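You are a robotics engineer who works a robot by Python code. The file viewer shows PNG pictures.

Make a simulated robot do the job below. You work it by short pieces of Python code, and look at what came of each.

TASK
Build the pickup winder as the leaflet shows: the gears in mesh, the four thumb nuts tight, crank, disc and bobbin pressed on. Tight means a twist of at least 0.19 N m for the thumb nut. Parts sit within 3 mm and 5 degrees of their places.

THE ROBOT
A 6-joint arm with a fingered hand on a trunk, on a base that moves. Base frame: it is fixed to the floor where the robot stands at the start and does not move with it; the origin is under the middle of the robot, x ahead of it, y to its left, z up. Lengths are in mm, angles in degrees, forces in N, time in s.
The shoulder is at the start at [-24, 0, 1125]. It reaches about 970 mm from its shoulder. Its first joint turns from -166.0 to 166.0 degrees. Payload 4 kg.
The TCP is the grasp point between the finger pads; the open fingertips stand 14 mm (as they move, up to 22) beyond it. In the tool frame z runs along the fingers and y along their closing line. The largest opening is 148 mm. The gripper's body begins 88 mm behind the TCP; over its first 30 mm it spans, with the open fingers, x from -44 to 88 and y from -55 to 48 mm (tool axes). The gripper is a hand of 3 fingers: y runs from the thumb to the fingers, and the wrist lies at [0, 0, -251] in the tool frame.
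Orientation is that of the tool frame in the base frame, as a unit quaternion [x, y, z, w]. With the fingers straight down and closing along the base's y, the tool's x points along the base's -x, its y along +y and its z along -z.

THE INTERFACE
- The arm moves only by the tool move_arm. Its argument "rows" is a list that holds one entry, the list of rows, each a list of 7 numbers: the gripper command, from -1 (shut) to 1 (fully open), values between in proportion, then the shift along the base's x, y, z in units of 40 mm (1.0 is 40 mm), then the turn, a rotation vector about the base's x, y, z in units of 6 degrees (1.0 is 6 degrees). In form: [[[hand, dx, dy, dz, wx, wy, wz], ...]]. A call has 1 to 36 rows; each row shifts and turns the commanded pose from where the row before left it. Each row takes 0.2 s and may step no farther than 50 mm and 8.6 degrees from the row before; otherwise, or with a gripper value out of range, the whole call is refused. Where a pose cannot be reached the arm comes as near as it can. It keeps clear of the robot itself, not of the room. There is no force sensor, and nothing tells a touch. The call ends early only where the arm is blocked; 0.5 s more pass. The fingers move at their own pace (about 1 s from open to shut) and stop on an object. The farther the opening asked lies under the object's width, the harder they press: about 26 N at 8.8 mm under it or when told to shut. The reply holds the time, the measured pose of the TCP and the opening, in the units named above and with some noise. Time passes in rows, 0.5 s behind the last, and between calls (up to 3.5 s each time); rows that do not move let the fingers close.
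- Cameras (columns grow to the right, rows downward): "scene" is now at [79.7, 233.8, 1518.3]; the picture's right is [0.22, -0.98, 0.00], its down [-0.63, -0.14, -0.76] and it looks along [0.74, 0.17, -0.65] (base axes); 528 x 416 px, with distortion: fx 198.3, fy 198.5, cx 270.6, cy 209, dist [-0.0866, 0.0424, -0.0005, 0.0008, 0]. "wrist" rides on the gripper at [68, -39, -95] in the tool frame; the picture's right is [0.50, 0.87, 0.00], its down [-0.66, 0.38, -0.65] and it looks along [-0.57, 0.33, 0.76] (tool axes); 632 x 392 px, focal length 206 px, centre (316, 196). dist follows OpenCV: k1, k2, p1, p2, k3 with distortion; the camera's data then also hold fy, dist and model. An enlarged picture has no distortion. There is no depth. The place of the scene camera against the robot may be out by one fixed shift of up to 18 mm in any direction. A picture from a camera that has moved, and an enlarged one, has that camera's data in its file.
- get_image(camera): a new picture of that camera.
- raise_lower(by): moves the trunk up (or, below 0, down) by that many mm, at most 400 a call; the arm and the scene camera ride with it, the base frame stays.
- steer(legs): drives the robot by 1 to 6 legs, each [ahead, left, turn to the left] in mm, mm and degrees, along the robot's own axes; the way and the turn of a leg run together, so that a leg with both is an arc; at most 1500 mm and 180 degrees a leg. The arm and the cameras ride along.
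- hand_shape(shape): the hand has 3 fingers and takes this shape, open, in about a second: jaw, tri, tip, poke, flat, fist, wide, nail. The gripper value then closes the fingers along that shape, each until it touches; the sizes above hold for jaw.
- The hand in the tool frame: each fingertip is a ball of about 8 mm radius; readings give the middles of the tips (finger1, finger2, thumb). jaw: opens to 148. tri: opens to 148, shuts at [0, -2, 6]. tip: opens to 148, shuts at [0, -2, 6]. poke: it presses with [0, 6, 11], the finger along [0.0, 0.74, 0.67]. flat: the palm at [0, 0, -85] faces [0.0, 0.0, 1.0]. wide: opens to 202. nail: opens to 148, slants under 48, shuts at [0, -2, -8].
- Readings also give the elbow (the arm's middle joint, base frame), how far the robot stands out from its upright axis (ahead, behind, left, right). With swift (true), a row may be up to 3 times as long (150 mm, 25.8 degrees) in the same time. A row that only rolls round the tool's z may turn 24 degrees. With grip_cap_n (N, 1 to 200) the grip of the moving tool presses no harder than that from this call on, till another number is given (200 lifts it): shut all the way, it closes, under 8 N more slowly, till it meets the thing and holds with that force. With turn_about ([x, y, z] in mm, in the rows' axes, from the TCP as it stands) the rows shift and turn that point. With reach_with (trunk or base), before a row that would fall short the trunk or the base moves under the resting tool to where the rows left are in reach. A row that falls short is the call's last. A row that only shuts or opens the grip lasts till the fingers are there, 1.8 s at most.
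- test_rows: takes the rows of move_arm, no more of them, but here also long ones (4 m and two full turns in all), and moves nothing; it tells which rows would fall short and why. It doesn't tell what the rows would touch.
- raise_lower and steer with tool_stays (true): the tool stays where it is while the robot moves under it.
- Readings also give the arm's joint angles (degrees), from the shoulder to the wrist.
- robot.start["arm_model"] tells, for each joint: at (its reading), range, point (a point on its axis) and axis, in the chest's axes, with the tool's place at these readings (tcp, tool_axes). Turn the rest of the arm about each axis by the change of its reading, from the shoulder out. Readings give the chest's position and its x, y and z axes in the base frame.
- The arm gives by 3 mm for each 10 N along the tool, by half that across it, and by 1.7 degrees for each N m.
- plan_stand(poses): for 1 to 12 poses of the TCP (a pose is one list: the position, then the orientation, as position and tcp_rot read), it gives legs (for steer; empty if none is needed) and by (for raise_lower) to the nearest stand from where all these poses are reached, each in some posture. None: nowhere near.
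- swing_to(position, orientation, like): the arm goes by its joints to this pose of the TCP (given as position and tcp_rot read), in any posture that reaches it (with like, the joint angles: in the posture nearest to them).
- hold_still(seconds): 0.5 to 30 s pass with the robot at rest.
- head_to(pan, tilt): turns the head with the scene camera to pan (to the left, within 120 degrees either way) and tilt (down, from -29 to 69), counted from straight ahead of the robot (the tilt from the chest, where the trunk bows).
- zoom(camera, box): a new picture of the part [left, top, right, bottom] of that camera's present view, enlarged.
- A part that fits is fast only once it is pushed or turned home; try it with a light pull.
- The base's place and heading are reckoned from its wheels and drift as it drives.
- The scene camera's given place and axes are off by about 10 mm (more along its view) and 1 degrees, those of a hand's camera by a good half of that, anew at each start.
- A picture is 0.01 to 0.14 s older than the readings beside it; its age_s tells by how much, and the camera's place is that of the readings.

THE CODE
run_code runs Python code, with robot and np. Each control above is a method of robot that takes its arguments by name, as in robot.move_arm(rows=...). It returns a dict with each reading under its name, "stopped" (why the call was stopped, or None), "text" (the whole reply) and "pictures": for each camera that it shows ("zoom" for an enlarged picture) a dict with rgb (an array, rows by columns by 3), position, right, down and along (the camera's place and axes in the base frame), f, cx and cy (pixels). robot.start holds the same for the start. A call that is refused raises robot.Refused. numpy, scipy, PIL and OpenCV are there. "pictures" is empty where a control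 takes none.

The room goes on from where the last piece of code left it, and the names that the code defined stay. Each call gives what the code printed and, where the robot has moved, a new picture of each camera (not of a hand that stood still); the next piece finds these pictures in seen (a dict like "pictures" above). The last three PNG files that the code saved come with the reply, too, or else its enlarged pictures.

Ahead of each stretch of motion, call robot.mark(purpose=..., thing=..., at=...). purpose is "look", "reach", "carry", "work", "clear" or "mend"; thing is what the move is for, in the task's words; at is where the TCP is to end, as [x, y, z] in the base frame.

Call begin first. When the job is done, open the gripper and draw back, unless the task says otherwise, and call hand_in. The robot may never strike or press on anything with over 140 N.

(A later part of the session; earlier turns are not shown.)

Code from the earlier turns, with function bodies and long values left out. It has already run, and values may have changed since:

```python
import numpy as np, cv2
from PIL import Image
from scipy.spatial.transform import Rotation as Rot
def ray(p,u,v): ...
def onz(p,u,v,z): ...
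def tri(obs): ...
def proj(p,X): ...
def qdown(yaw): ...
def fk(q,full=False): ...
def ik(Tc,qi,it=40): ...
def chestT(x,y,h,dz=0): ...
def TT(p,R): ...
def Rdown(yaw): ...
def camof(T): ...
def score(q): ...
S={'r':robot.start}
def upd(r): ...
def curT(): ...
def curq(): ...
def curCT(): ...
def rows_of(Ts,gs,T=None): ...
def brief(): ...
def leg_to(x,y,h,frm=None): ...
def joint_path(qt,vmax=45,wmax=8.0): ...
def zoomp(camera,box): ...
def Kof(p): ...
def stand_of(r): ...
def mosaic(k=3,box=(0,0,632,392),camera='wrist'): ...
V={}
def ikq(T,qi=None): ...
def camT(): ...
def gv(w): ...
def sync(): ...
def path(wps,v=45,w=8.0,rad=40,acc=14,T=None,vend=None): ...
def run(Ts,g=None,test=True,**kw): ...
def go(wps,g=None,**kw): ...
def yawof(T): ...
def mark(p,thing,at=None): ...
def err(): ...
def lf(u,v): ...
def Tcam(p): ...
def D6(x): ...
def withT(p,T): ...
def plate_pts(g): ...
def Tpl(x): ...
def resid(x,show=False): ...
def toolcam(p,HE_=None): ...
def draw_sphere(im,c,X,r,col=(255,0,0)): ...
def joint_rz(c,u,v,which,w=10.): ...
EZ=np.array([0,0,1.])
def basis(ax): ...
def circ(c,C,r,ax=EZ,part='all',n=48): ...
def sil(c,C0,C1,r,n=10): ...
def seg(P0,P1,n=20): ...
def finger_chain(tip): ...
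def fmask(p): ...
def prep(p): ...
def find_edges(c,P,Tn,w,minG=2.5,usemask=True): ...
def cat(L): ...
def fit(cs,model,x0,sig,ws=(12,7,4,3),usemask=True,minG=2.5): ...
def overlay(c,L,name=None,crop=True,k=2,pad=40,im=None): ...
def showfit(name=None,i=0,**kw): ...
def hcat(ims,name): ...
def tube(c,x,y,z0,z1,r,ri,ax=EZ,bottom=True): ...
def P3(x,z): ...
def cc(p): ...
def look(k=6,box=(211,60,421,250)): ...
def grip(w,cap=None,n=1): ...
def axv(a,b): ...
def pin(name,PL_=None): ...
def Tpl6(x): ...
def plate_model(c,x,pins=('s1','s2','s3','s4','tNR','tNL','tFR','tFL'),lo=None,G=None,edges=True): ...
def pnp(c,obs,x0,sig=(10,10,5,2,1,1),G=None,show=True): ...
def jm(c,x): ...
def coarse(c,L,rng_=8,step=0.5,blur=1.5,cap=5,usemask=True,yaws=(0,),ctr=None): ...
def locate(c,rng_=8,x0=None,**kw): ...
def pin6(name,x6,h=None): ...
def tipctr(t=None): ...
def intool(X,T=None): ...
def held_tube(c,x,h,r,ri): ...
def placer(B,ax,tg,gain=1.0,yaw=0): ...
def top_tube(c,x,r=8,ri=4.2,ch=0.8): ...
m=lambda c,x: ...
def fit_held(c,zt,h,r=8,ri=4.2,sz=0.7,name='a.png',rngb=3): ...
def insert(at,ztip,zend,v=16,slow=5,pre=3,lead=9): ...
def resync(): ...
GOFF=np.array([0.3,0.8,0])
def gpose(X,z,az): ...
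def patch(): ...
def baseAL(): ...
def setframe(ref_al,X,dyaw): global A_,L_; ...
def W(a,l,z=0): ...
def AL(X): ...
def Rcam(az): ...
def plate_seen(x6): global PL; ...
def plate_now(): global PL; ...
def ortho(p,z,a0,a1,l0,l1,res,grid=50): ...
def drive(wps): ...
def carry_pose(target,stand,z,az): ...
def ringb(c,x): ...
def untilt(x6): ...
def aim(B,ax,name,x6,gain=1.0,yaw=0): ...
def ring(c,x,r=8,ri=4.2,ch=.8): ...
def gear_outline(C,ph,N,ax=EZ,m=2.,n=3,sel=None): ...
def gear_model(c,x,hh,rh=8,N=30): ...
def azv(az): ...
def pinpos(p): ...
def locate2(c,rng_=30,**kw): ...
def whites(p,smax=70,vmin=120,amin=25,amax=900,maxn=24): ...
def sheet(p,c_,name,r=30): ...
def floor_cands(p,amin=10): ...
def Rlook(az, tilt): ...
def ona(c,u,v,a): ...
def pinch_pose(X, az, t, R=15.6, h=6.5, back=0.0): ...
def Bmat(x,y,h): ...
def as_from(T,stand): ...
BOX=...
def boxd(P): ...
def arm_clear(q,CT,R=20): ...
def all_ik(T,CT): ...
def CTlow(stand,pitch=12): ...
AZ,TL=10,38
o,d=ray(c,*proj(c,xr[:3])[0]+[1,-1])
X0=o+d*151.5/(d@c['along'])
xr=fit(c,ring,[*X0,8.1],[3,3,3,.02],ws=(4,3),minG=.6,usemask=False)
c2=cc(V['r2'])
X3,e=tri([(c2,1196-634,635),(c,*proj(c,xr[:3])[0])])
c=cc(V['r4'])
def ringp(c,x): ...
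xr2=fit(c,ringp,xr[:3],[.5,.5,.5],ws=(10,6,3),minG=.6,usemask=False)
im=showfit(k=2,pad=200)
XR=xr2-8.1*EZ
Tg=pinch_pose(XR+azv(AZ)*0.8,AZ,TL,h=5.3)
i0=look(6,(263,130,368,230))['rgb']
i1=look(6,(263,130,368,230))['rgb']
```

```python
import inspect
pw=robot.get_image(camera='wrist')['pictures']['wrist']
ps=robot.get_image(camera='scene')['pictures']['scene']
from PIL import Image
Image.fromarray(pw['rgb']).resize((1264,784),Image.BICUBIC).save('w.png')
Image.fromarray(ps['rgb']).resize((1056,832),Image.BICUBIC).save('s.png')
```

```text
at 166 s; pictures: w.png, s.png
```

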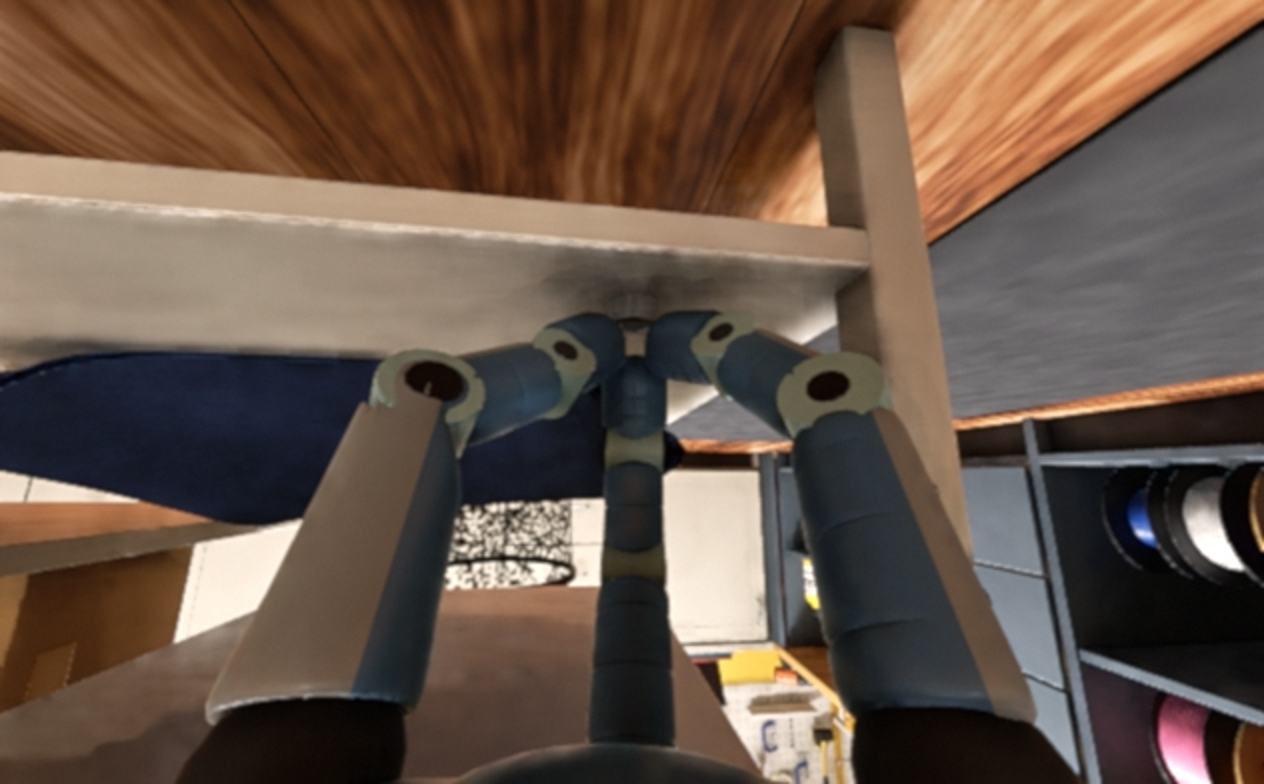

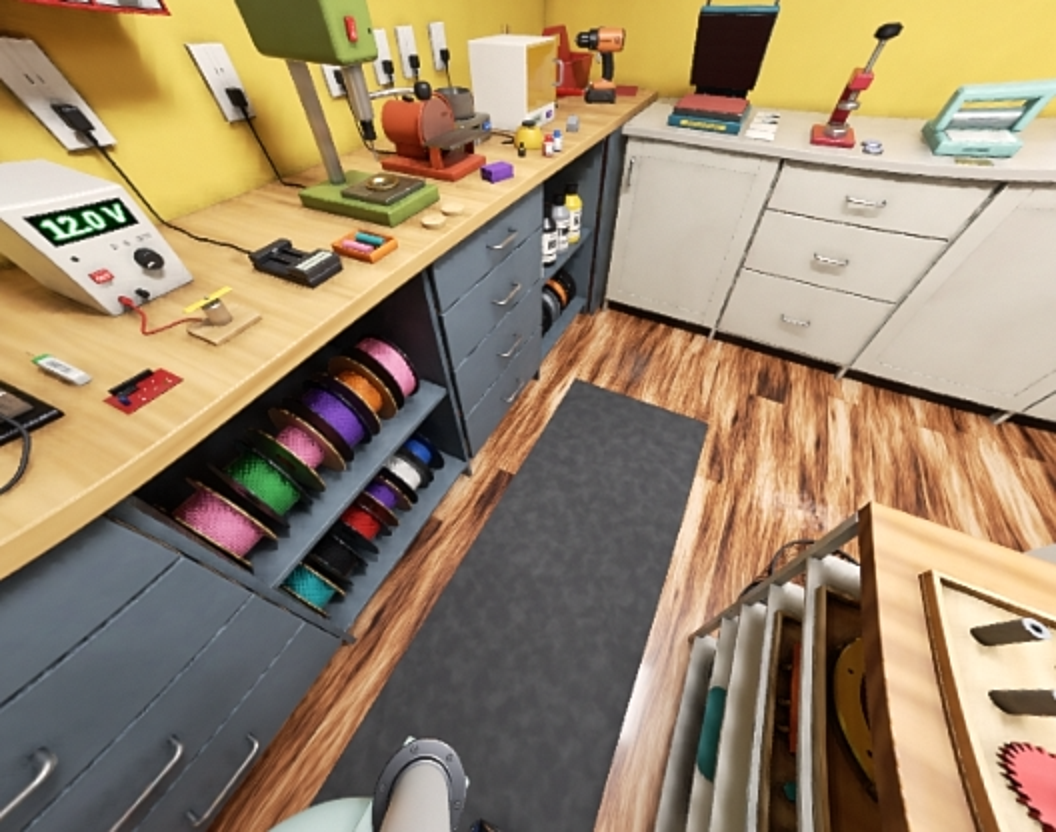

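```python
print(XR,AL(XR),GOFF)
z=robot.zoom(camera='wrist',box=[276,130,356,200])['pictures']['zoom']
im=z['rgb'][::-1,::-1].astype(float)
im=np.clip((im/255)**0.6*255,0,255).astype(np.uint8)
Image.fromarray(im).resize((im.shape[1]*2,im.shape[0]*2),Image.BICUBIC).save('z.png');print(im.shape)
```

```text
[1151.754  276.149   79.848] [1171.727 -265.499   79.848] [0.3 0.8 0. ]
(392, 632, 3)
at 166 s; pictures: z.png
```

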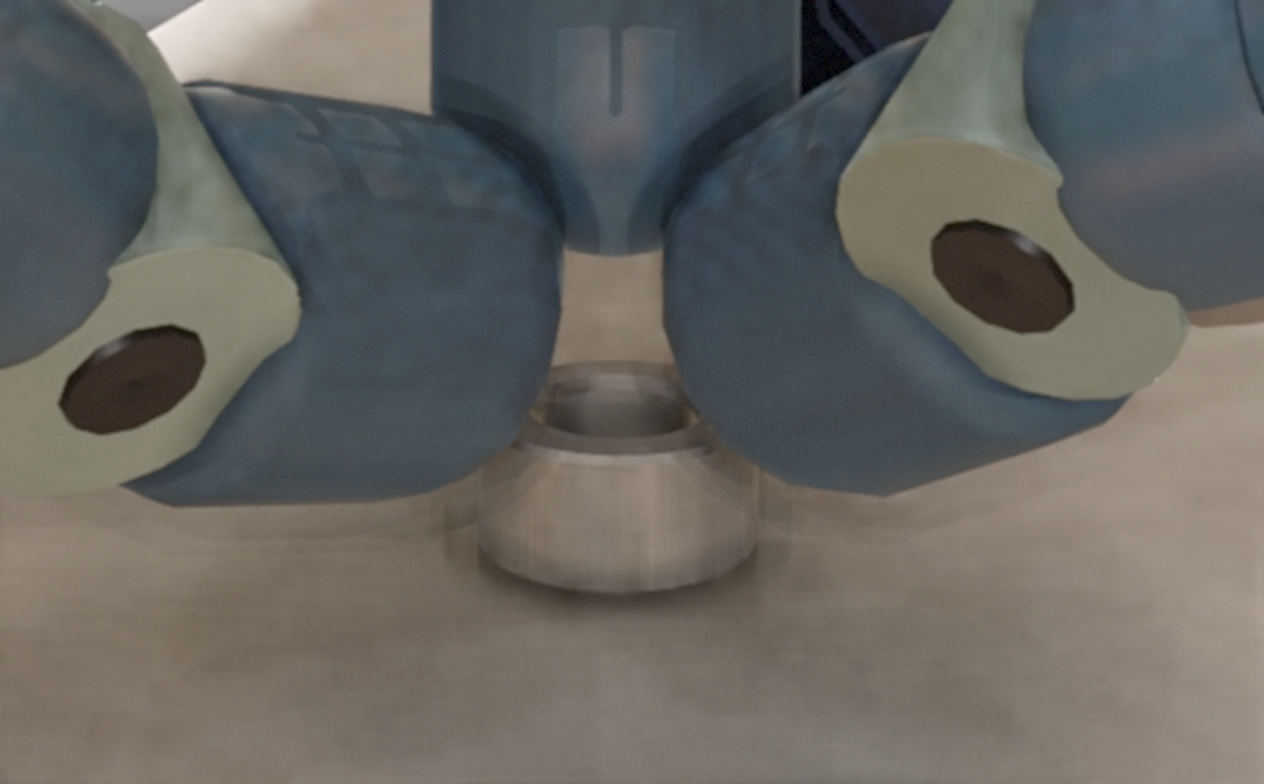

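```python
p=look(6,(200,90,430,220));c=cc(p)
print(BOX)
x=fit(c,ringb,XR,[3,3,1.5],ws=(12,8,5,4),usemask=False,minG=0.7);print(AL(x),S['q'],S['sd'])
x1=fit(c,ringb,XR,[3,3,0.01],ws=(12,8,5,4),usemask=False,minG=0.7);print(AL(x1),S['q'],S['sd'])
o=ortho(c,XR[2],1150,1225,-330,-200,0.15,10)
Image.fromarray(o).save('o.png')
im=overlay(c,ringb(c,x1),None,k=2,pad=120)[::-1,::-1];Image.fromarray(im).save('a.png')
for t in S['r']['fingertips']: print(AL((S['cmd']@np.r_[t,1])[:3]).round(1))
print(AL(S['cmd'][:3,3]))
def lean(az,t,cam): return Rot.from_rotvec(np.cross(-EZ,-azv(az))*np.radians(t)).as_matrix()@Rcam(cam)
CT=curCT()
for t in (14,16,18,20,22):
    Rm=lean(0,t,60);T=TT(W(1194,-245,XR[2]+4)-Rm[:,2]*6,Rm);q,e=ikq(T);print(t,q.round(0),round(e,1),arm_clear(q,CT,20))
```

```text
[((740, 1203), (-364, 26), (765, 806)), ((1181, 1201), (-338, -318), (0, 800)), ((1181, 1201), (28, 48), (0, 800)), ((760, 1199), (-337, 45), (64, 77)), ((760, 1199), (-337, 45), (265, 278)), ((760, 1199), (-337, 45), (375, 388)), ((760, 1199), (-337, 45), (487, 500)), ((760, 1199), (-337, 45), (597, 610)), ((466, 1200), (26, 1300), (765, 806))]
[1169.377 -266.393   79.566] n=30 in=0.87 med=0.28 [1.376 1.073 0.814]
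[1169.884 -266.193   79.848] n=30 in=0.83 med=0.29 [0.213 0.282 0.01 ]
[1175.5 -275.6   96.7]
[1165.4 -266.4  104.6]
[1171.7 -254.8   96.5]
[1172.263 -265.382  105.379]
14 [-21. 102.  56.  62.   9. 108.] 0.0 {'upper': 40, 'fore': 2, 'wrist': -13, 'palm': -6, 'cam': 50, 'fing': 15}
16 [-20. 102.  56.  72.  11.  98.] 0.0 {'upper': 45, 'fore': 10, 'wrist': -7, 'palm': -2, 'cam': 55, 'fing': 15}
18 [-19. 102.  56.  79.  13.  90.] 0.0 {'upper': 51, 'fore': 19, 'wrist': -1, 'palm': 2, 'cam': 60, 'fing': 15}
20 [-18. 103.  56.  83.  15.  85.] 0.0 {'upper': 56, 'fore': 28, 'wrist': 5, 'palm': 7, 'cam': 65, 'fing': 15}
22 [-17. 103.  56.  86.  17.  82.] 0.0 {'upper': 62, 'fore': 36, 'wrist': 11, 'palm': 12, 'cam': 70, 'fing': 15}
at 166 s; pictures: o.png, a.png
```

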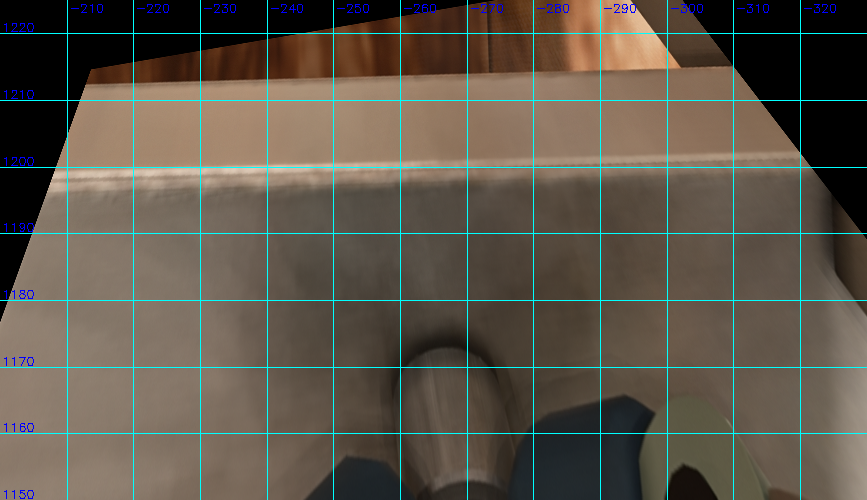

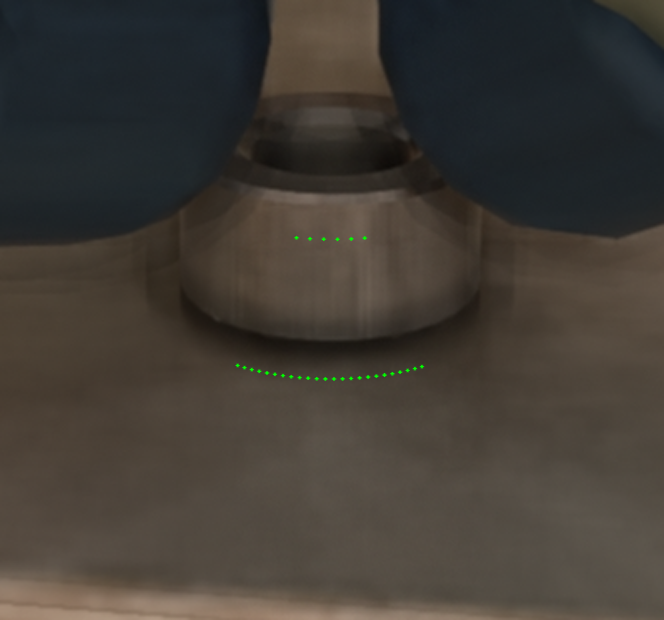

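```python
def ringv(c,x):
    C0=np.array(x[:3]);C1=C0+EZ*8.0
    return [circ(c,C0+EZ*.4,8,EZ,(-65,65)),sil(c,C0+EZ*1,C0+EZ*5,8,8),circ(c,C1-EZ*.6,8,EZ,(-35,35),20),circ(c,C1,5.0,EZ,(-50,50),20)]
for z0 in (79.85,82,84):
    X0=onz(c,*proj(c,W(1173,-266.5,79.85))[0],z0)-azv(10)*8
    x=fit(c,ringv,X0,[3,3,3],ws=(5,4,3),usemask=False,minG=0.6);print(AL(x),S['q'],S['sd'])
c2=dict(c);c2['rgb']=np.clip((c['rgb']/255.)**.6*300,0,255).astype(np.uint8)
im=overlay(c2,ringv(c,x),None,k=4,pad=60)[::-1,::-1];Image.fromarray(im).save('a.png')
print(AL(c['position']));err()
```

```text
[1167.046 -266.673   80.463] n=60 in=0.88 med=0.16 [0.356 0.27  0.198]
[1167.118 -266.663   80.495] n=60 in=0.85 med=0.16 [0.357 0.274 0.201]
[1177.911 -265.522   85.466] n=52 in=0.65 med=0.69 [0.788 0.541 0.403]
[1289.53  -246.512  134.318]
cam-cmd [-0.82 -0.58 -0.77] [0.23 0.07 0.09] read-cmd [ 0.4 -0.2  0.9] w 4.5 q [-13.3 106.3  50.8  80.1  35.2 135.4] t 166.3
at 166 s; pictures: a.png
```

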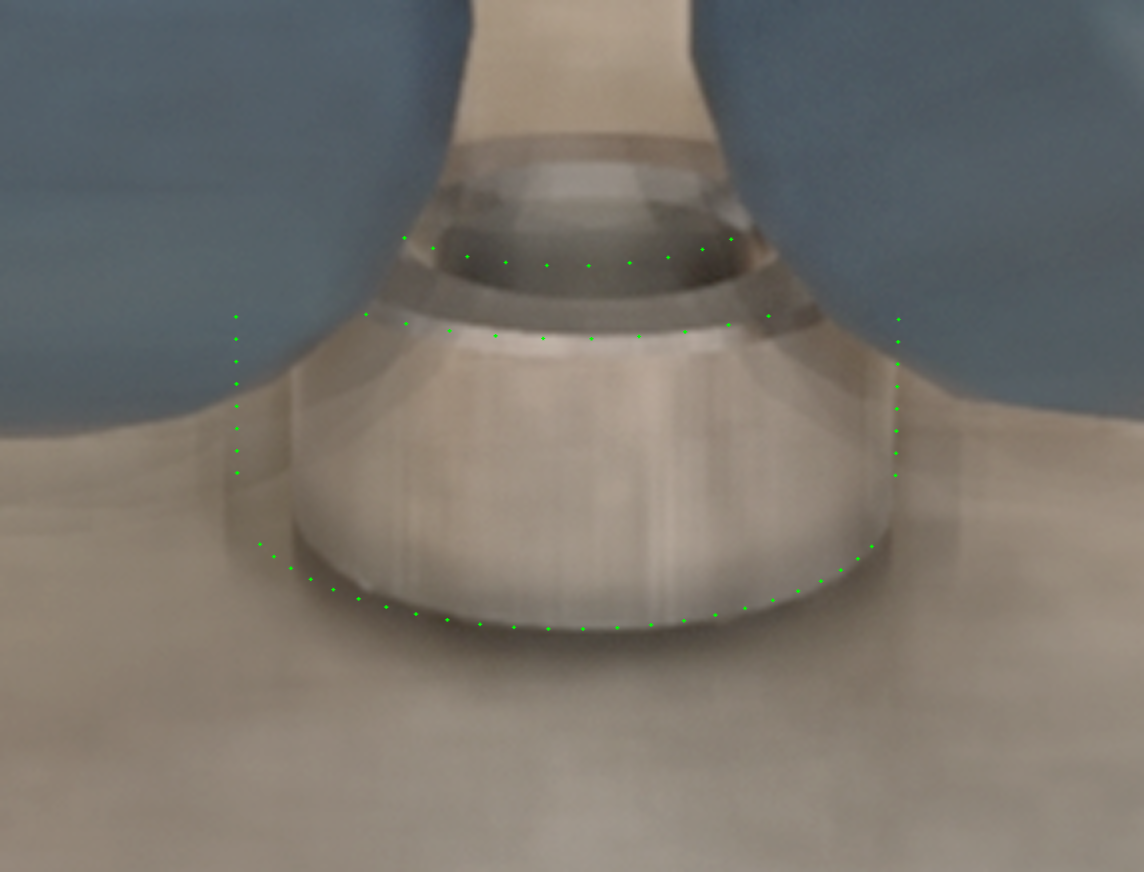

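```python
XR=W(1167.1,-266.7,80.4)
ft=np.array(S['r']['fingertips']);M=(ft[0]+ft[2])/2;R0=S['cmd'][:3,:3].copy()
def rake(P,z,az=10,t=38):
    Rm=Rlook(az,t);return TT(P3(P,z)-Rm@M,Rm)
pw_=robot.get_image(camera='wrist')['pictures']['wrist']
print('blue thing edge',[AL(onz(pw_,u,176.5,80.4)).round(0) for u in (60,120,180)])
end=W(1190,-250,0)
wps=[rake(XR+azv(10)*3,100.5),rake(XR-azv(12)*15,100.5,13),rake(XR-azv(15)*16.5,89.6,16),rake(XR-azv(18)*11,89.4,18),rake(end-azv(20)*11.5,89.4,20)]
CT=curCT()
for T in wps:
    q,e=ikq(T);print(q.round(0),arm_clear(q,CT,12))
```

```text
blue thing edge [array([1079.,  -54.,   80.]), array([1089., -106.,   80.]), array([1099., -158.,   80.])]
[-14. 106.  52.  81.  35. 135.] {'upper': 84, 'fore': 63, 'wrist': 19, 'palm': 13, 'cam': 86, 'fing': 11}
[-16. 107.  49.  77.  35. 139.] {'upper': 74, 'fore': 45, 'wrist': 4, 'palm': 2, 'cam': 71, 'fing': 4}
[-16. 110.  42.  69.  37. 145.] {'upper': 76, 'fore': 39, 'wrist': 9, 'palm': 8, 'cam': 62, 'fing': 6}
[-15. 111.  40.  65.  38. 146.] {'upper': 79, 'fore': 43, 'wrist': 13, 'palm': 12, 'cam': 65, 'fing': 8}
[-12. 112.  34.  58.  42. 151.] {'upper': 96, 'fore': 63, 'wrist': 30, 'palm': 26, 'cam': 83, 'fing': 8}
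at 166 s; pictures: none, as the robot has not moved
```

```python
wps=[rake(XR+azv(10)*2,100.5,11,39),rake(XR-azv(12)*14,100,13,42),rake(XR-azv(15)*16,90.2,16,39.5),rake(XR-azv(18)*11,89.8,18,38.5),rake(end-azv(20)*11.5,89.8,20,38)]
for T in wps:
    q,e=ikq(T);print(q.round(0),arm_clear(q,CT,12))
mark('mend','fallen white spacer',wps[-1][:3,3])
Ts=path(wps[:3],v=9,rad=3,w=2.5)
Ts+=path(wps[3:],v=5,rad=3,w=2,T=Ts[-1])
r=run(Ts);err();print(r['fingertips'])
p=look(6,(200,70,430,220));c=cc(p)
Image.fromarray(np.clip((c['rgb'][::-1,::-1]/255.)**.6*270,0,255).astype(np.uint8)).save('a.png')
```

```text
[-13. 106.  50.  79.  37. 136.] {'upper': 87, 'fore': 65, 'wrist': 21, 'palm': 14, 'cam': 84, 'fing': 11}
[-14. 109.  44.  75.  40. 140.] {'upper': 85, 'fore': 57, 'wrist': 16, 'palm': 10, 'cam': 68, 'fing': 6}
[-15. 111.  40.  69.  39. 145.] {'upper': 80, 'fore': 44, 'wrist': 13, 'palm': 9, 'cam': 61, 'fing': 6}
[-15. 111.  39.  65.  39. 146.] {'upper': 81, 'fore': 44, 'wrist': 14, 'palm': 12, 'cam': 65, 'fing': 8}
[-12. 112.  34.  58.  42. 151.] {'upper': 96, 'fore': 63, 'wrist': 30, 'palm': 26, 'cam': 83, 'fing': 8}
cam-cmd [-0.6  -1.61 -0.19] [ 0.2   0.27 -0.  ] read-cmd [-0.7 -0.8  1.5] w 0.3 q [-12.4 111.8  35.4  59.   41.7 149.3] t 169.0
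[[8.2, 4.0, 5.9], [-3.7, 4.1, 5.5], [-0.5, -7.0, 5.8]]
at 169 s; pictures: scene, wrist, a.png
```

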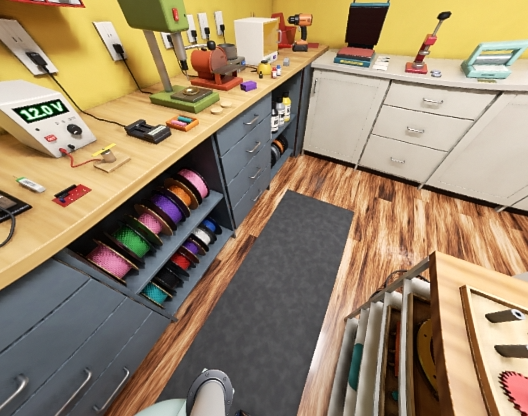

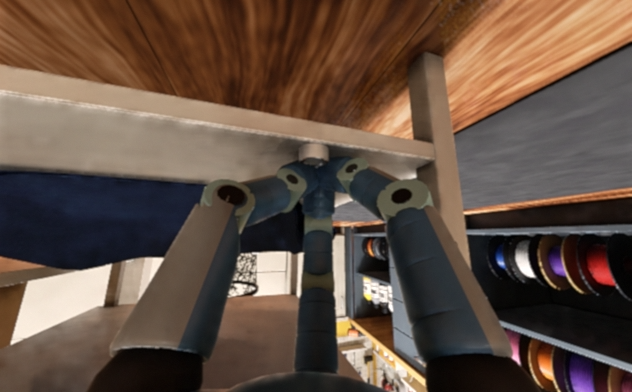

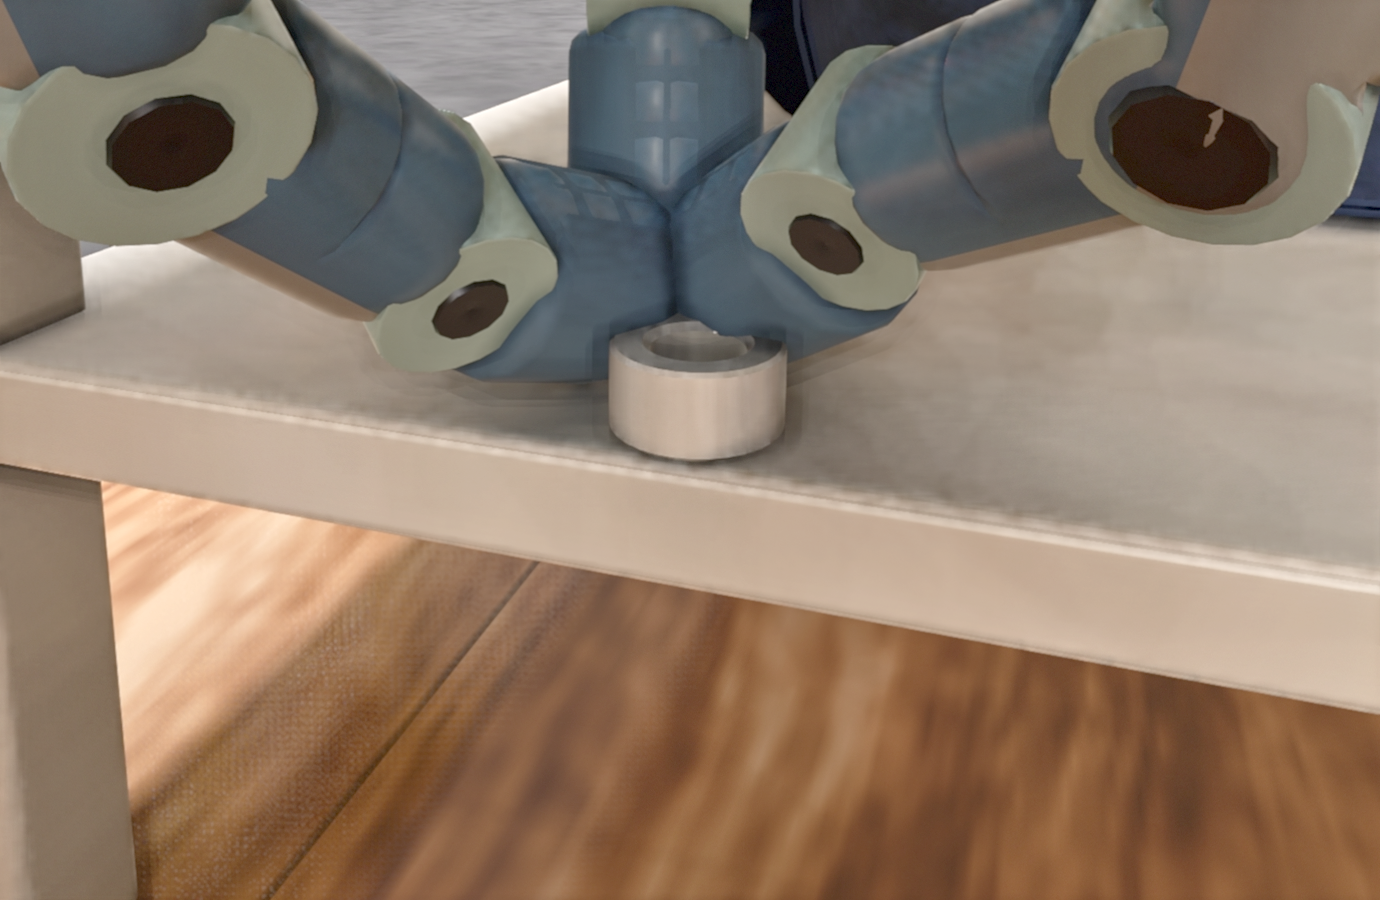

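```python
def ringv2(c,x):
    C0=np.array(x[:3]);C1=C0+EZ*8.0
    return [circ(c,C0+EZ*.4,8,EZ,(-65,65)),sil(c,C0+EZ*1,C0+EZ*7,8,8),circ(c,C1-EZ*.3,7.8,EZ,(-60,60),30),circ(c,C1,5.0,EZ,(-50,50),20)]
X0=W(1189,-248,80.4);s,d,_=coarse(c,ringv2(c,X0),8,.3,usemask=False,blur=1);print(s,d)
x=fit(c,ringv2,X0+d,[3,3,1],ws=(5,4,3),usemask=False,minG=0.8);print(AL(x),S['q'],S['sd']);XR=x.copy()
im=overlay(c,ringv2(c,x),None,k=3,pad=60)[::-1,::-1];Image.fromarray(im).save('a.png')
o=ortho(c,x[2],1165,1225,-300,-200,0.1,5);Image.fromarray(o).save('o.png')
```

```text
2.670613072015266 [1.3 0.1 0. ]
[1189.654 -248.592   80.05 ] n=65 in=0.83 med=0.27 [0.212 0.213 0.14 ]
at 169 s; pictures: a.png, o.png
```

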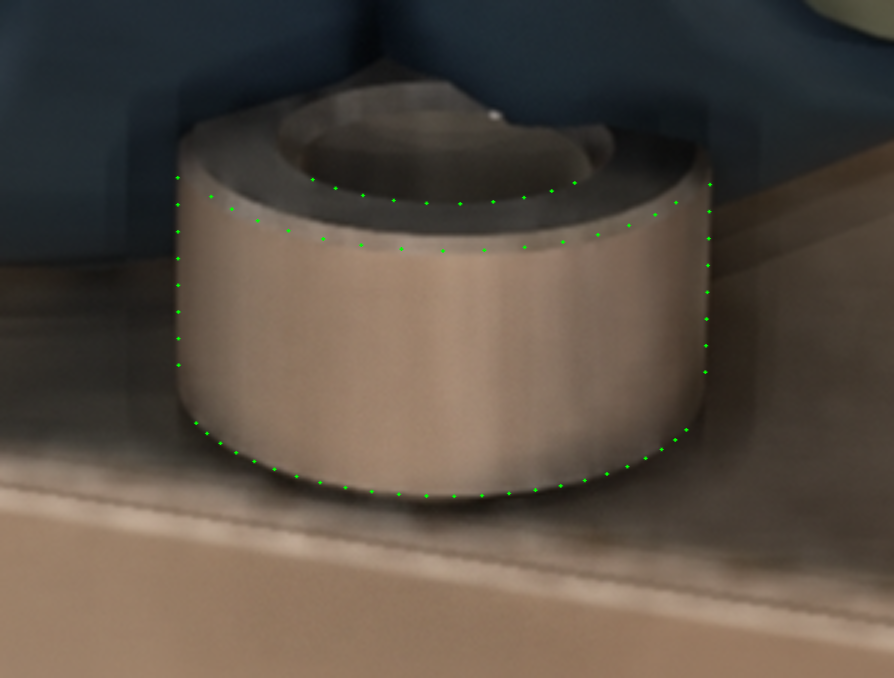

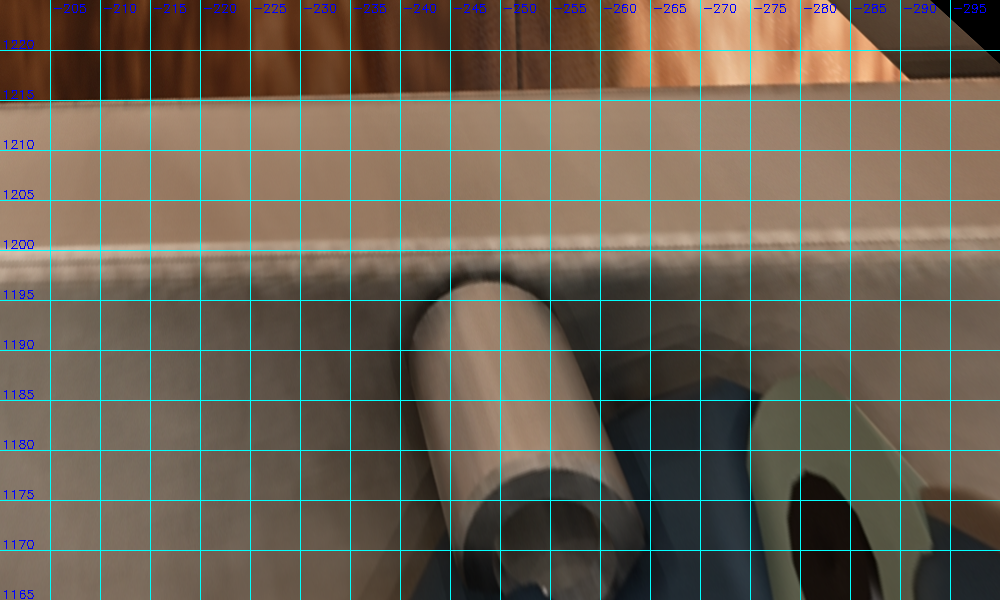

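```python
T0=S['cmd'].copy()
def sh(T,a=0,l=0,z=0):
    T=T.copy();T[:3,3]+=W(a,l,z)-W(0,0,0);return T
T1=sh(T0,5.8,1.5,0);XE=XR+(W(5.8,1,0)-W(0,0,0))
def epose(X,h,t=21,cam=60,back=0.):
    Rm=lean(0,t,cam);return TT(X+EZ*h-Rm[:,2]*(6+back),Rm)
T2=sh(T1,-2,0,3);T3=sh(T1,2,0,15);T4=epose(XE,4.9,back=17)
Ts=path([T1],v=3);n1=len(Ts);Ts+=[T1.copy()];Ts+=path([T2,T3],v=8,rad=2,T=T1);n2=len(Ts);Ts+=path([T4],v=10,w=6,T=T3)
gs=[-1]*n2+list(np.linspace(-1,gv(30),len(Ts)-n2))
print(len(Ts),[ (min(arm_clear(ikq(T)[0],CT,20).values())) for T in Ts[n2-1:]],ikq(T4)[0].round(0))
mark('mend','fallen white spacer',T4[:3,3])
r=run(Ts,gs);err();print(r['fingertips'])
p=look(6,(230,100,400,230));c=cc(p)
Image.fromarray(np.clip((c['rgb'][::-1,::-1]/255.)**.6*270,0,255).astype(np.uint8)).save('a.png')
```

```text
16 [-40, -49, -52, -52, -50, -52, -52, -52, -52, -52] [-116.  131.    8.  342.   42.   61.]
cam-cmd [-0.25 -0.43  1.35] [0.02 0.15 0.23] read-cmd [-0.8 -1.   1.7] w 30.2 q [-17.   98.8  62.9  94.5  16.3  72.2] t 172.7
[[19.4, 10.8, 6.7], [-19.9, 11.4, 5.5], [1.0, -22.9, 5.7]]
at 173 s; pictures: scene, wrist, a.png
```

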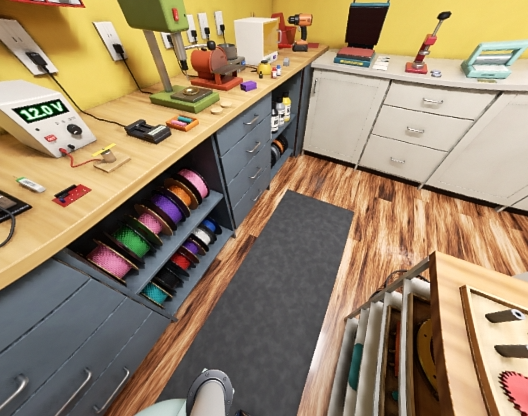

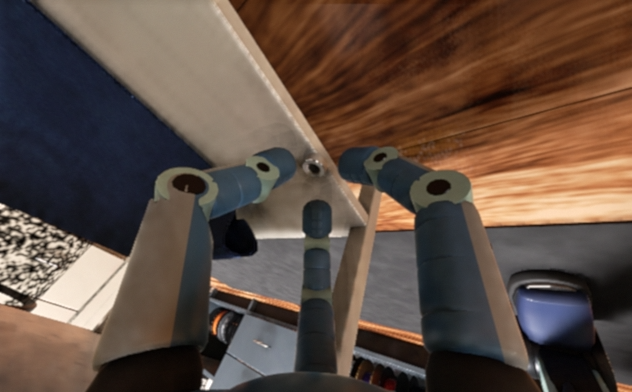

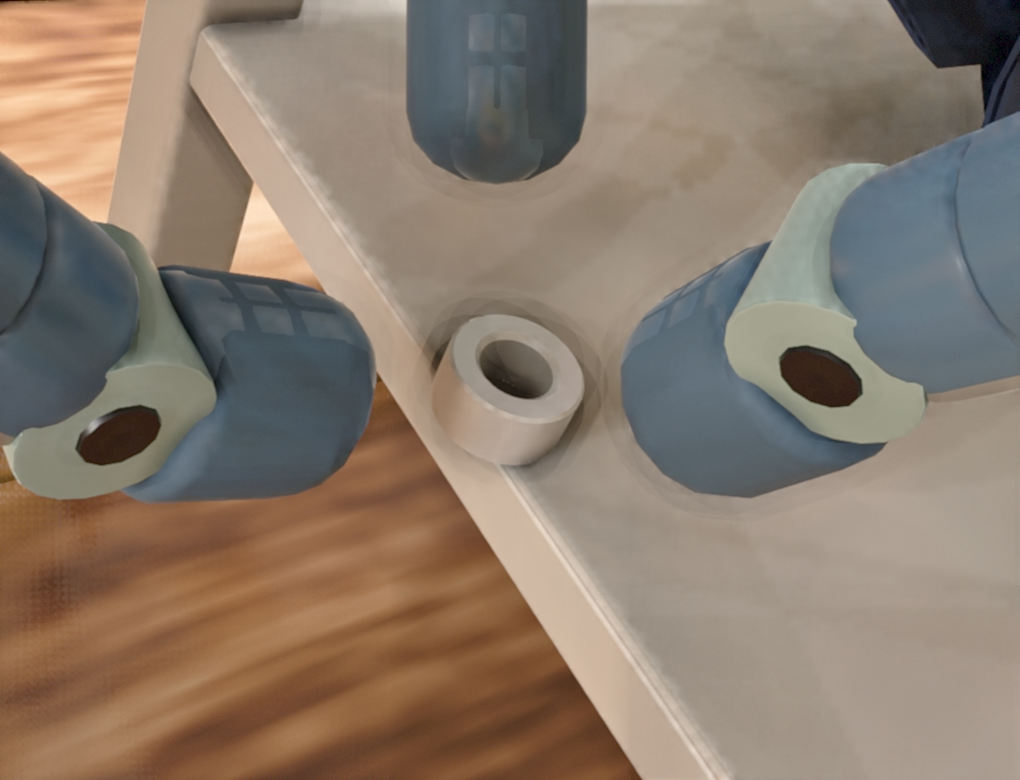

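```python
print(robot.start['arm_model'].keys() if isinstance(robot.start['arm_model'],dict) else type(robot.start['arm_model']))
G=[n for n,v in list(globals().items()) if inspect.isfunction(v) and v.__module__==fk.__module__]
used={}
for n in G:
    for g_ in globals()[n].__code__.co_names:
        if g_ in globals() and not callable(globals()[g_]) and not inspect.ismodule(globals()[g_]): used.setdefault(g_,[]).append(n)
print({k:v[:3] for k,v in used.items()})
```

```text
dict_keys(['at', 'range', 'point', 'axis', 'slides', 'tcp', 'tool_axes'])
{'A_': ['ortho', 'W', 'AL'], 'L_': ['ortho', 'W', 'AL'], 'FR': ['ortho', 'W', 'AL'], 'JA': ['fk', 'ik'], 'q0': ['fk', 'score'], 'JP': ['fk', 'ik', 'arm_clear'], 'T0': ['fk'], 'T': ['ik', 'curCT', 'rows_of'], 'RC': ['camof', 'camT'], 'PC': ['camof'], 'CT': ['score'], 'LC': ['score'], 'LN': ['score'], 'QR': ['score', 'all_ik'], 'S': ['upd', 'curT', 'curq'], 'JI': ['curq'], 'robot': ['zoomp', 'mosaic', 'camT'], 'ZF': ['m'], 'EZ': ['m', 'placer', 'top_tube'], 'fr': ['resid'], 'OB': ['resid'], 'grp': ['resid'], 'V': ['resid'], 'TNOM': ['toolcam', 'cc'], 'HE': ['toolcam', 'cc'], 'x': ['fit', 'pnp'], 'GEO': ['pin', 'plate_model', 'pnp'], 'PL': ['pin', 'locate', 'plate_seen'], 'keys': ['jm'], 'GOFF': ['gpose'], 'A0': ['setframe'], 'L0': ['setframe'], 'PREF': ['plate_seen', 'plate_now'], 'BOX': ['boxd'], 'M': ['rake']}
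at 173 s; pictures: none, as the robot has not moved
```

```python
am=robot.start['arm_model'];print(am['tcp'],am['tool_axes'])
for Rr in (np.array(am['tool_axes']).T,np.array(am['tool_axes'])):
    T0=TT(np.array(am['tcp'],float),Rot.from_matrix(Rr).as_matrix())
    Tq=curCT()@fk(curq());e_=np.degrees(Rot.from_matrix(Tq[:3,:3]@S['cmd'][:3,:3].T).magnitude());print((Tq[:3,3]-S['cmd'][:3,3]).round(1),e_)
    if e_<3:break
T0_KEEP=T0.copy()
def ringv3(c,x):
    C0=np.array(x[:3]);C1=C0+EZ*8.0
    return [circ(c,C0+EZ*.4,8,EZ,(-65,65)),sil(c,C0+EZ*1,C0+EZ*7,8,8),circ(c,C1-EZ*.2,7.8,EZ,(100,260),40),circ(c,C1,5.0,EZ,(-50,50),20),circ(c,C1-EZ*.8,4.2,EZ,(120,240),20)]
s,d,_=coarse(c,ringv3(c,XE),5,.25,usemask=False,blur=1);print(s,d)
x=fit(c,ringv3,XE+d,[3,3,.5],ws=(5,4,3),usemask=False,minG=0.8);print(AL(x),S['q'],S['sd']);XR=x.copy()
im=overlay(c,ringv3(c,x),None,k=3,pad=60)[::-1,::-1];Image.fromarray(im).save('a.png')
o=ortho(c,x[2],1170,1225,-280,-215,0.1,5);Image.fromarray(o).save('o.png')
Tg=epose(XR,4.6);print(arm_clear(ikq(Tg)[0],curCT(),15))
```

```text
[383.9, 121.7, -21.6] [[-0.9912, -0.0001, -0.1323], [-0.0001, 1.0, -0.0001], [0.1323, 0.0, -0.9912]]
[-0.2  0.1  1.3] 0.3392223443130174
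3.2920601477688445 [-1.25  0.    0.  ]
[1194.633 -246.757   80.373] n=80 in=0.82 med=0.18 [0.084 0.185 0.193]
{'upper': 59, 'fore': 32, 'wrist': 9, 'palm': 9, 'cam': 67, 'fing': 14}
at 173 s; pictures: a.png, o.png
```

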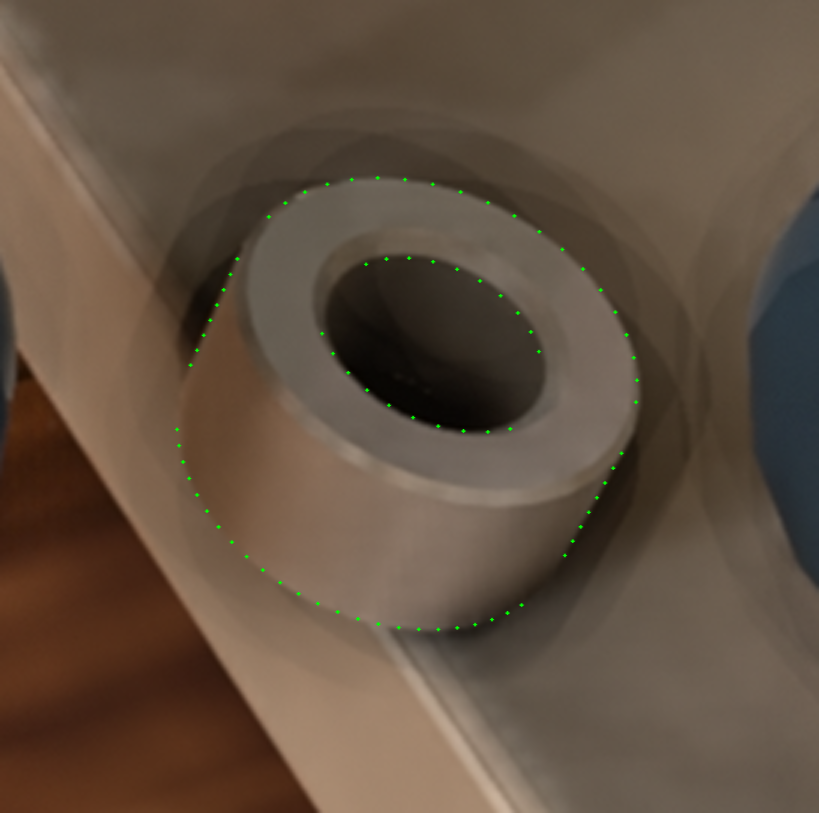

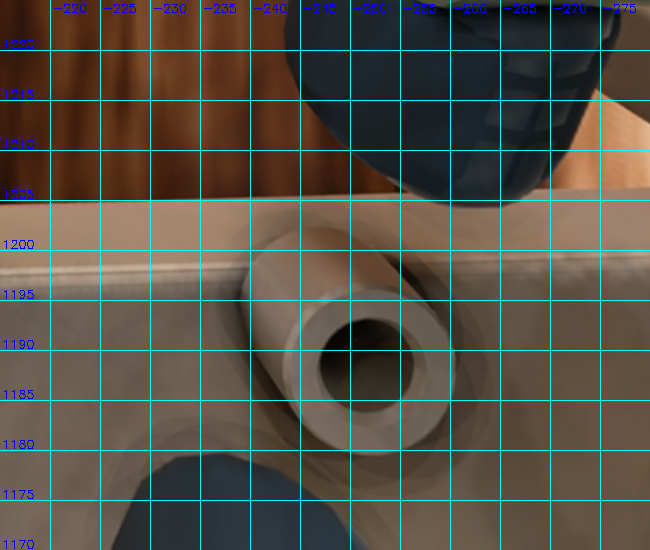

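```python
Tg=epose(XR+(W(-0.3,0,0)-W(0,0,0)),4.6,t=20)
mark('mend','fallen white spacer',Tg[:3,3])
Ts=path([Tg],v=6);r=run(Ts,np.linspace(S['g'],gv(26),len(Ts)));err();print(r['fingertips'])
p=look(6,(250,110,380,220));c=cc(p);im1=np.clip((c['rgb'][::-1,::-1]/255.)**.6*270,0,255).astype(np.uint8)
x=fit(c,ringv3,XR,[3,3,1],ws=(7,5,4,3),usemask=False,minG=0.8);print(AL(x),S['q'],S['sd'])
for t in S['r']['fingertips']: print(AL((S['cmd']@np.r_[t,1])[:3]).round(1))
Image.fromarray(im1).save('a.png')
```

```text
cam-cmd [-0.11 -1.29  0.41] [0.05 0.01 0.2 ] read-cmd [ 0.2 -0.   0.3] w 25.7 q [-18.1 102.   57.2  84.9  14.9  83.2] t 173.9
[[17.3, 10.0, 6.6], [-18.0, 9.5, 4.9], [-0.2, -20.0, 6.7]]
[1194.665 -246.528   80.817] n=80 in=0.84 med=0.22 [0.072 0.179 0.166]
[1212.9 -246.8   77.6]
[1184.5 -264.    89.7]
[1184.5 -229.5   87.8]
at 174 s; pictures: scene, wrist, a.png
```

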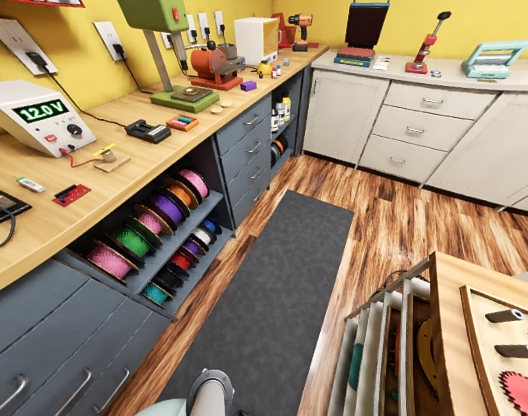

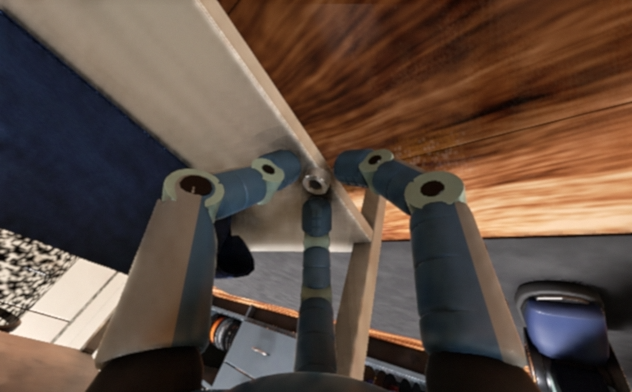

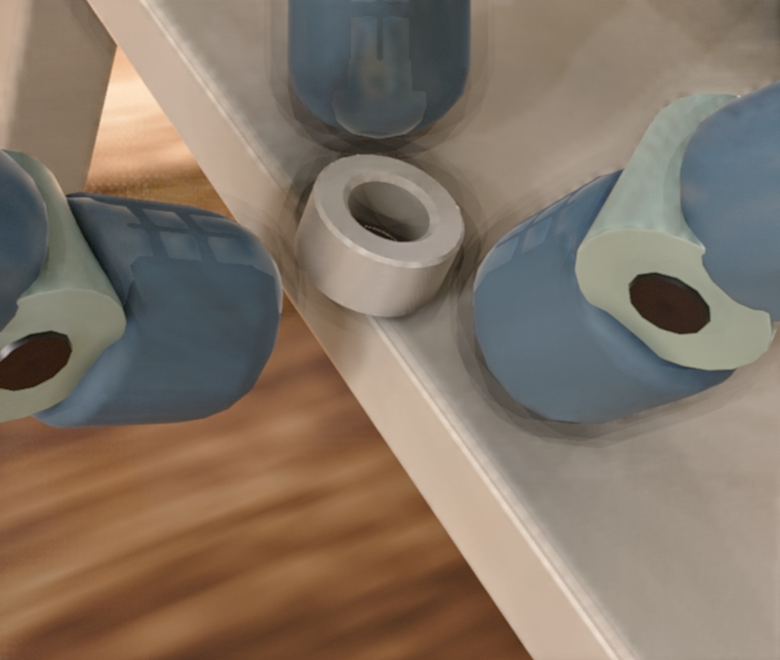

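```python
XR=x.copy();XR[2]=80.7
Tg=epose(XR+(W(-0.2,0,0)-W(0,0,0)),4.8,t=18.5)
r=run([Tg,Tg],[gv(24),gv(21)],grip_cap_n=6)
r=grip(None,6);err()
p=look(6,(250,110,380,220));c=cc(p);im1=np.clip((c['rgb'][::-1,::-1]/255.)**.6*270,0,255).astype(np.uint8)
for t in S['r']['fingertips']: print(AL((S['cmd']@np.r_[t,1])[:3]).round(1))
Image.fromarray(im1).save('a.png')
```

```text
w 16.9 [[10.8, 6.1, 4.2], [-11.9, 7.1, 4.5], [0.6, -13.8, 4.9]] t 175.5
cam-cmd [-0.26  0.81  1.21] [-0.15  0.5   0.14] read-cmd [-0.6  0.4  2.1] w 16.9 q [-18.6 101.6  57.5  83.1  13.7  85.4] t 175.5
[1206.8 -246.4   83.3]
[1188.5 -258.6   89.1]
[1188.8 -234.3   88.6]
at 175 s; pictures: scene, wrist, a.png
```

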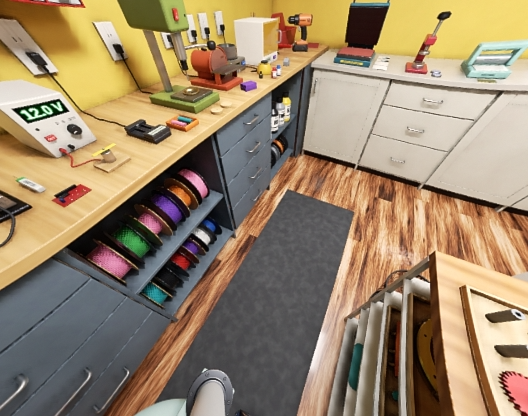

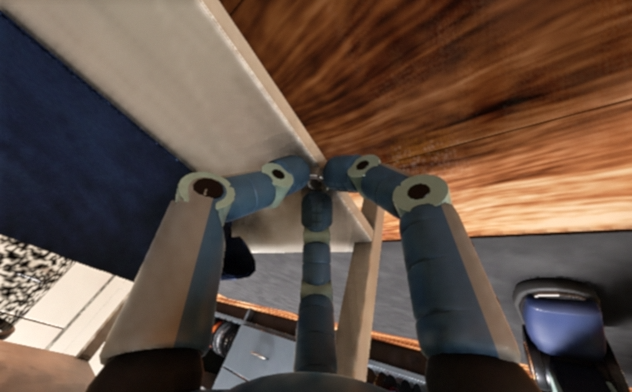

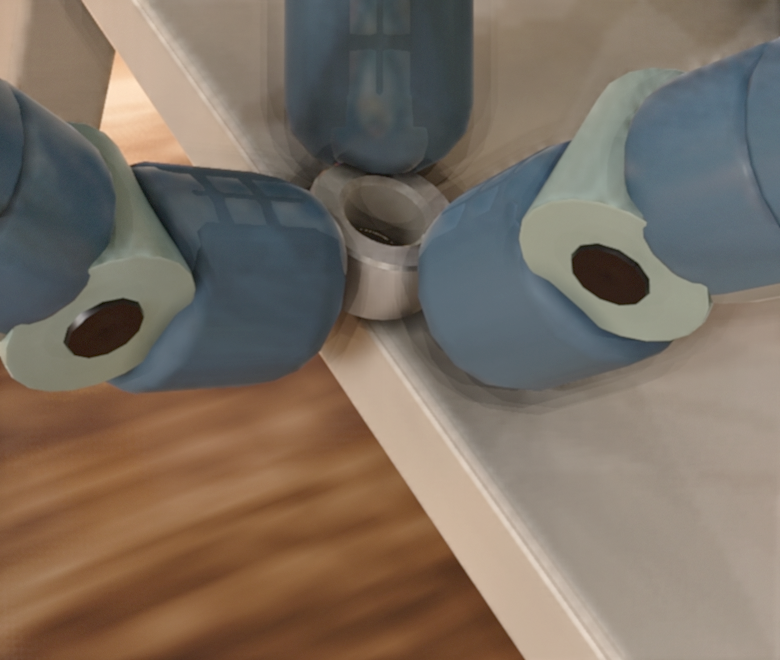

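```python
Ta=sh(S['cmd'],0,0,5);Tb=epose(XR+(W(-5,0,0)-W(0,0,0)),17,t=23)
mark('mend','fallen white spacer',Tb[:3,3])
print(arm_clear(ikq(Tb)[0],curCT(),14))
r=go([Ta,Tb],v=5,rad=2,w=2);err();print(r['fingertips'])
p=look(6,(250,110,380,220));c=cc(p);im1=np.clip((c['rgb'][::-1,::-1]/255.)**.6*270,0,255).astype(np.uint8)
Image.fromarray(im1).save('a.png')
```

```text
{'upper': 60, 'fore': 34, 'wrist': 5, 'palm': 2, 'cam': 61, 'fing': 15}
cam-cmd [-0.97 -0.22  1.52] [0.29 0.3  0.1 ] read-cmd [-1.1 -0.7  2.6] w 4.8 q [-17.3 100.2  60.5  93.9  18.   73.4] t 176.8
[[8.5, 5.3, 6.0], [-9.1, 4.7, 6.2], [-0.1, -9.8, 6.7]]
at 177 s; pictures: scene, wrist, a.png
```

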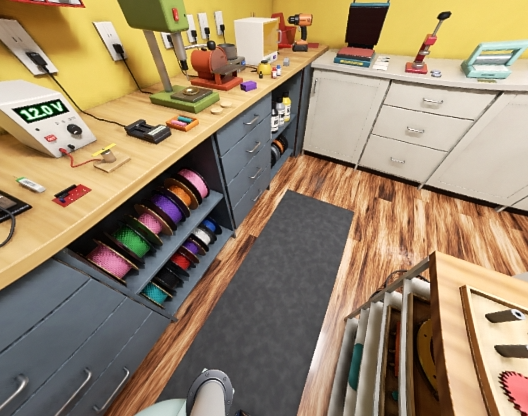

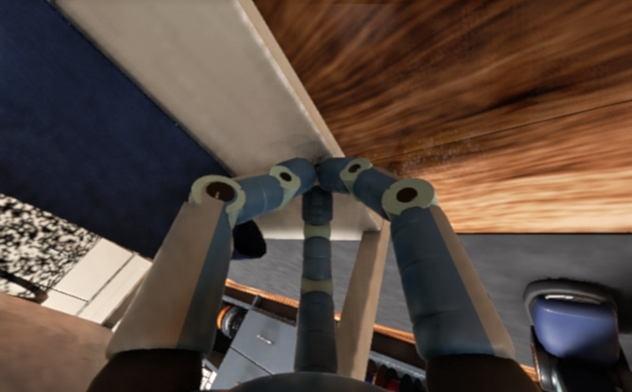

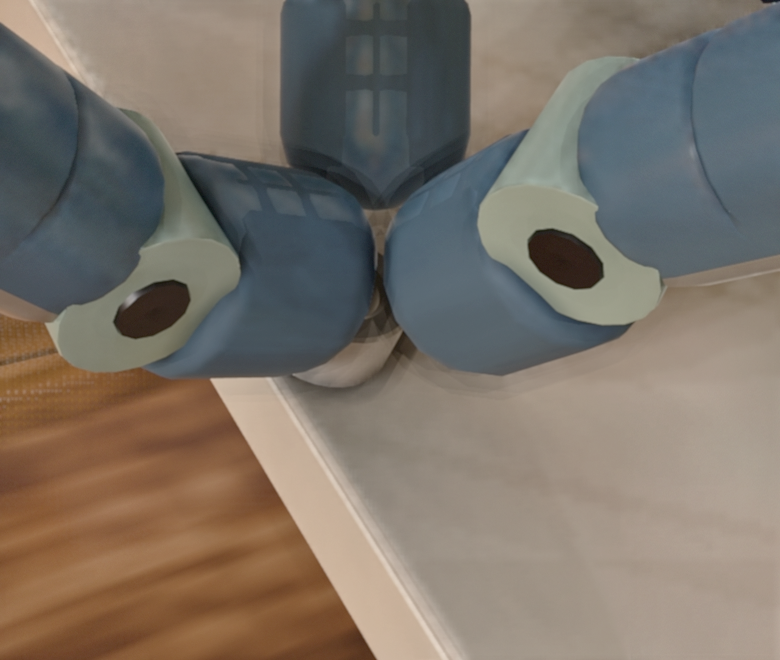

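```python
Ta=sh(S['cmd'],3,0,10);Tb=epose(W(1270,-244,80.7),45,t=18.5)
mark('mend','fallen white spacer',Tb[:3,3])
r=go([Ta,Tb],v=25,rad=6);err()
pA=look(6,(100,40,330,200));cA=cc(pA)
print(arm_clear(curq(),curCT(),82))
```

```text
cam-cmd [-0.17  0.67  1.44] [-0.14  0.41 -0.14] read-cmd [ 1.5 -0.2  1.6] w 0.3 q [-10.5  92.8  73.4 102.2  16.5  58. ] t 178.2
{'upper': 104, 'fore': 93, 'wrist': 70, 'palm': 56, 'cam': 121, 'fing': 28}
at 178 s; pictures: scene, wrist, 1222_zoom.png, 1223_zoom.png, 1224_zoom.png
```

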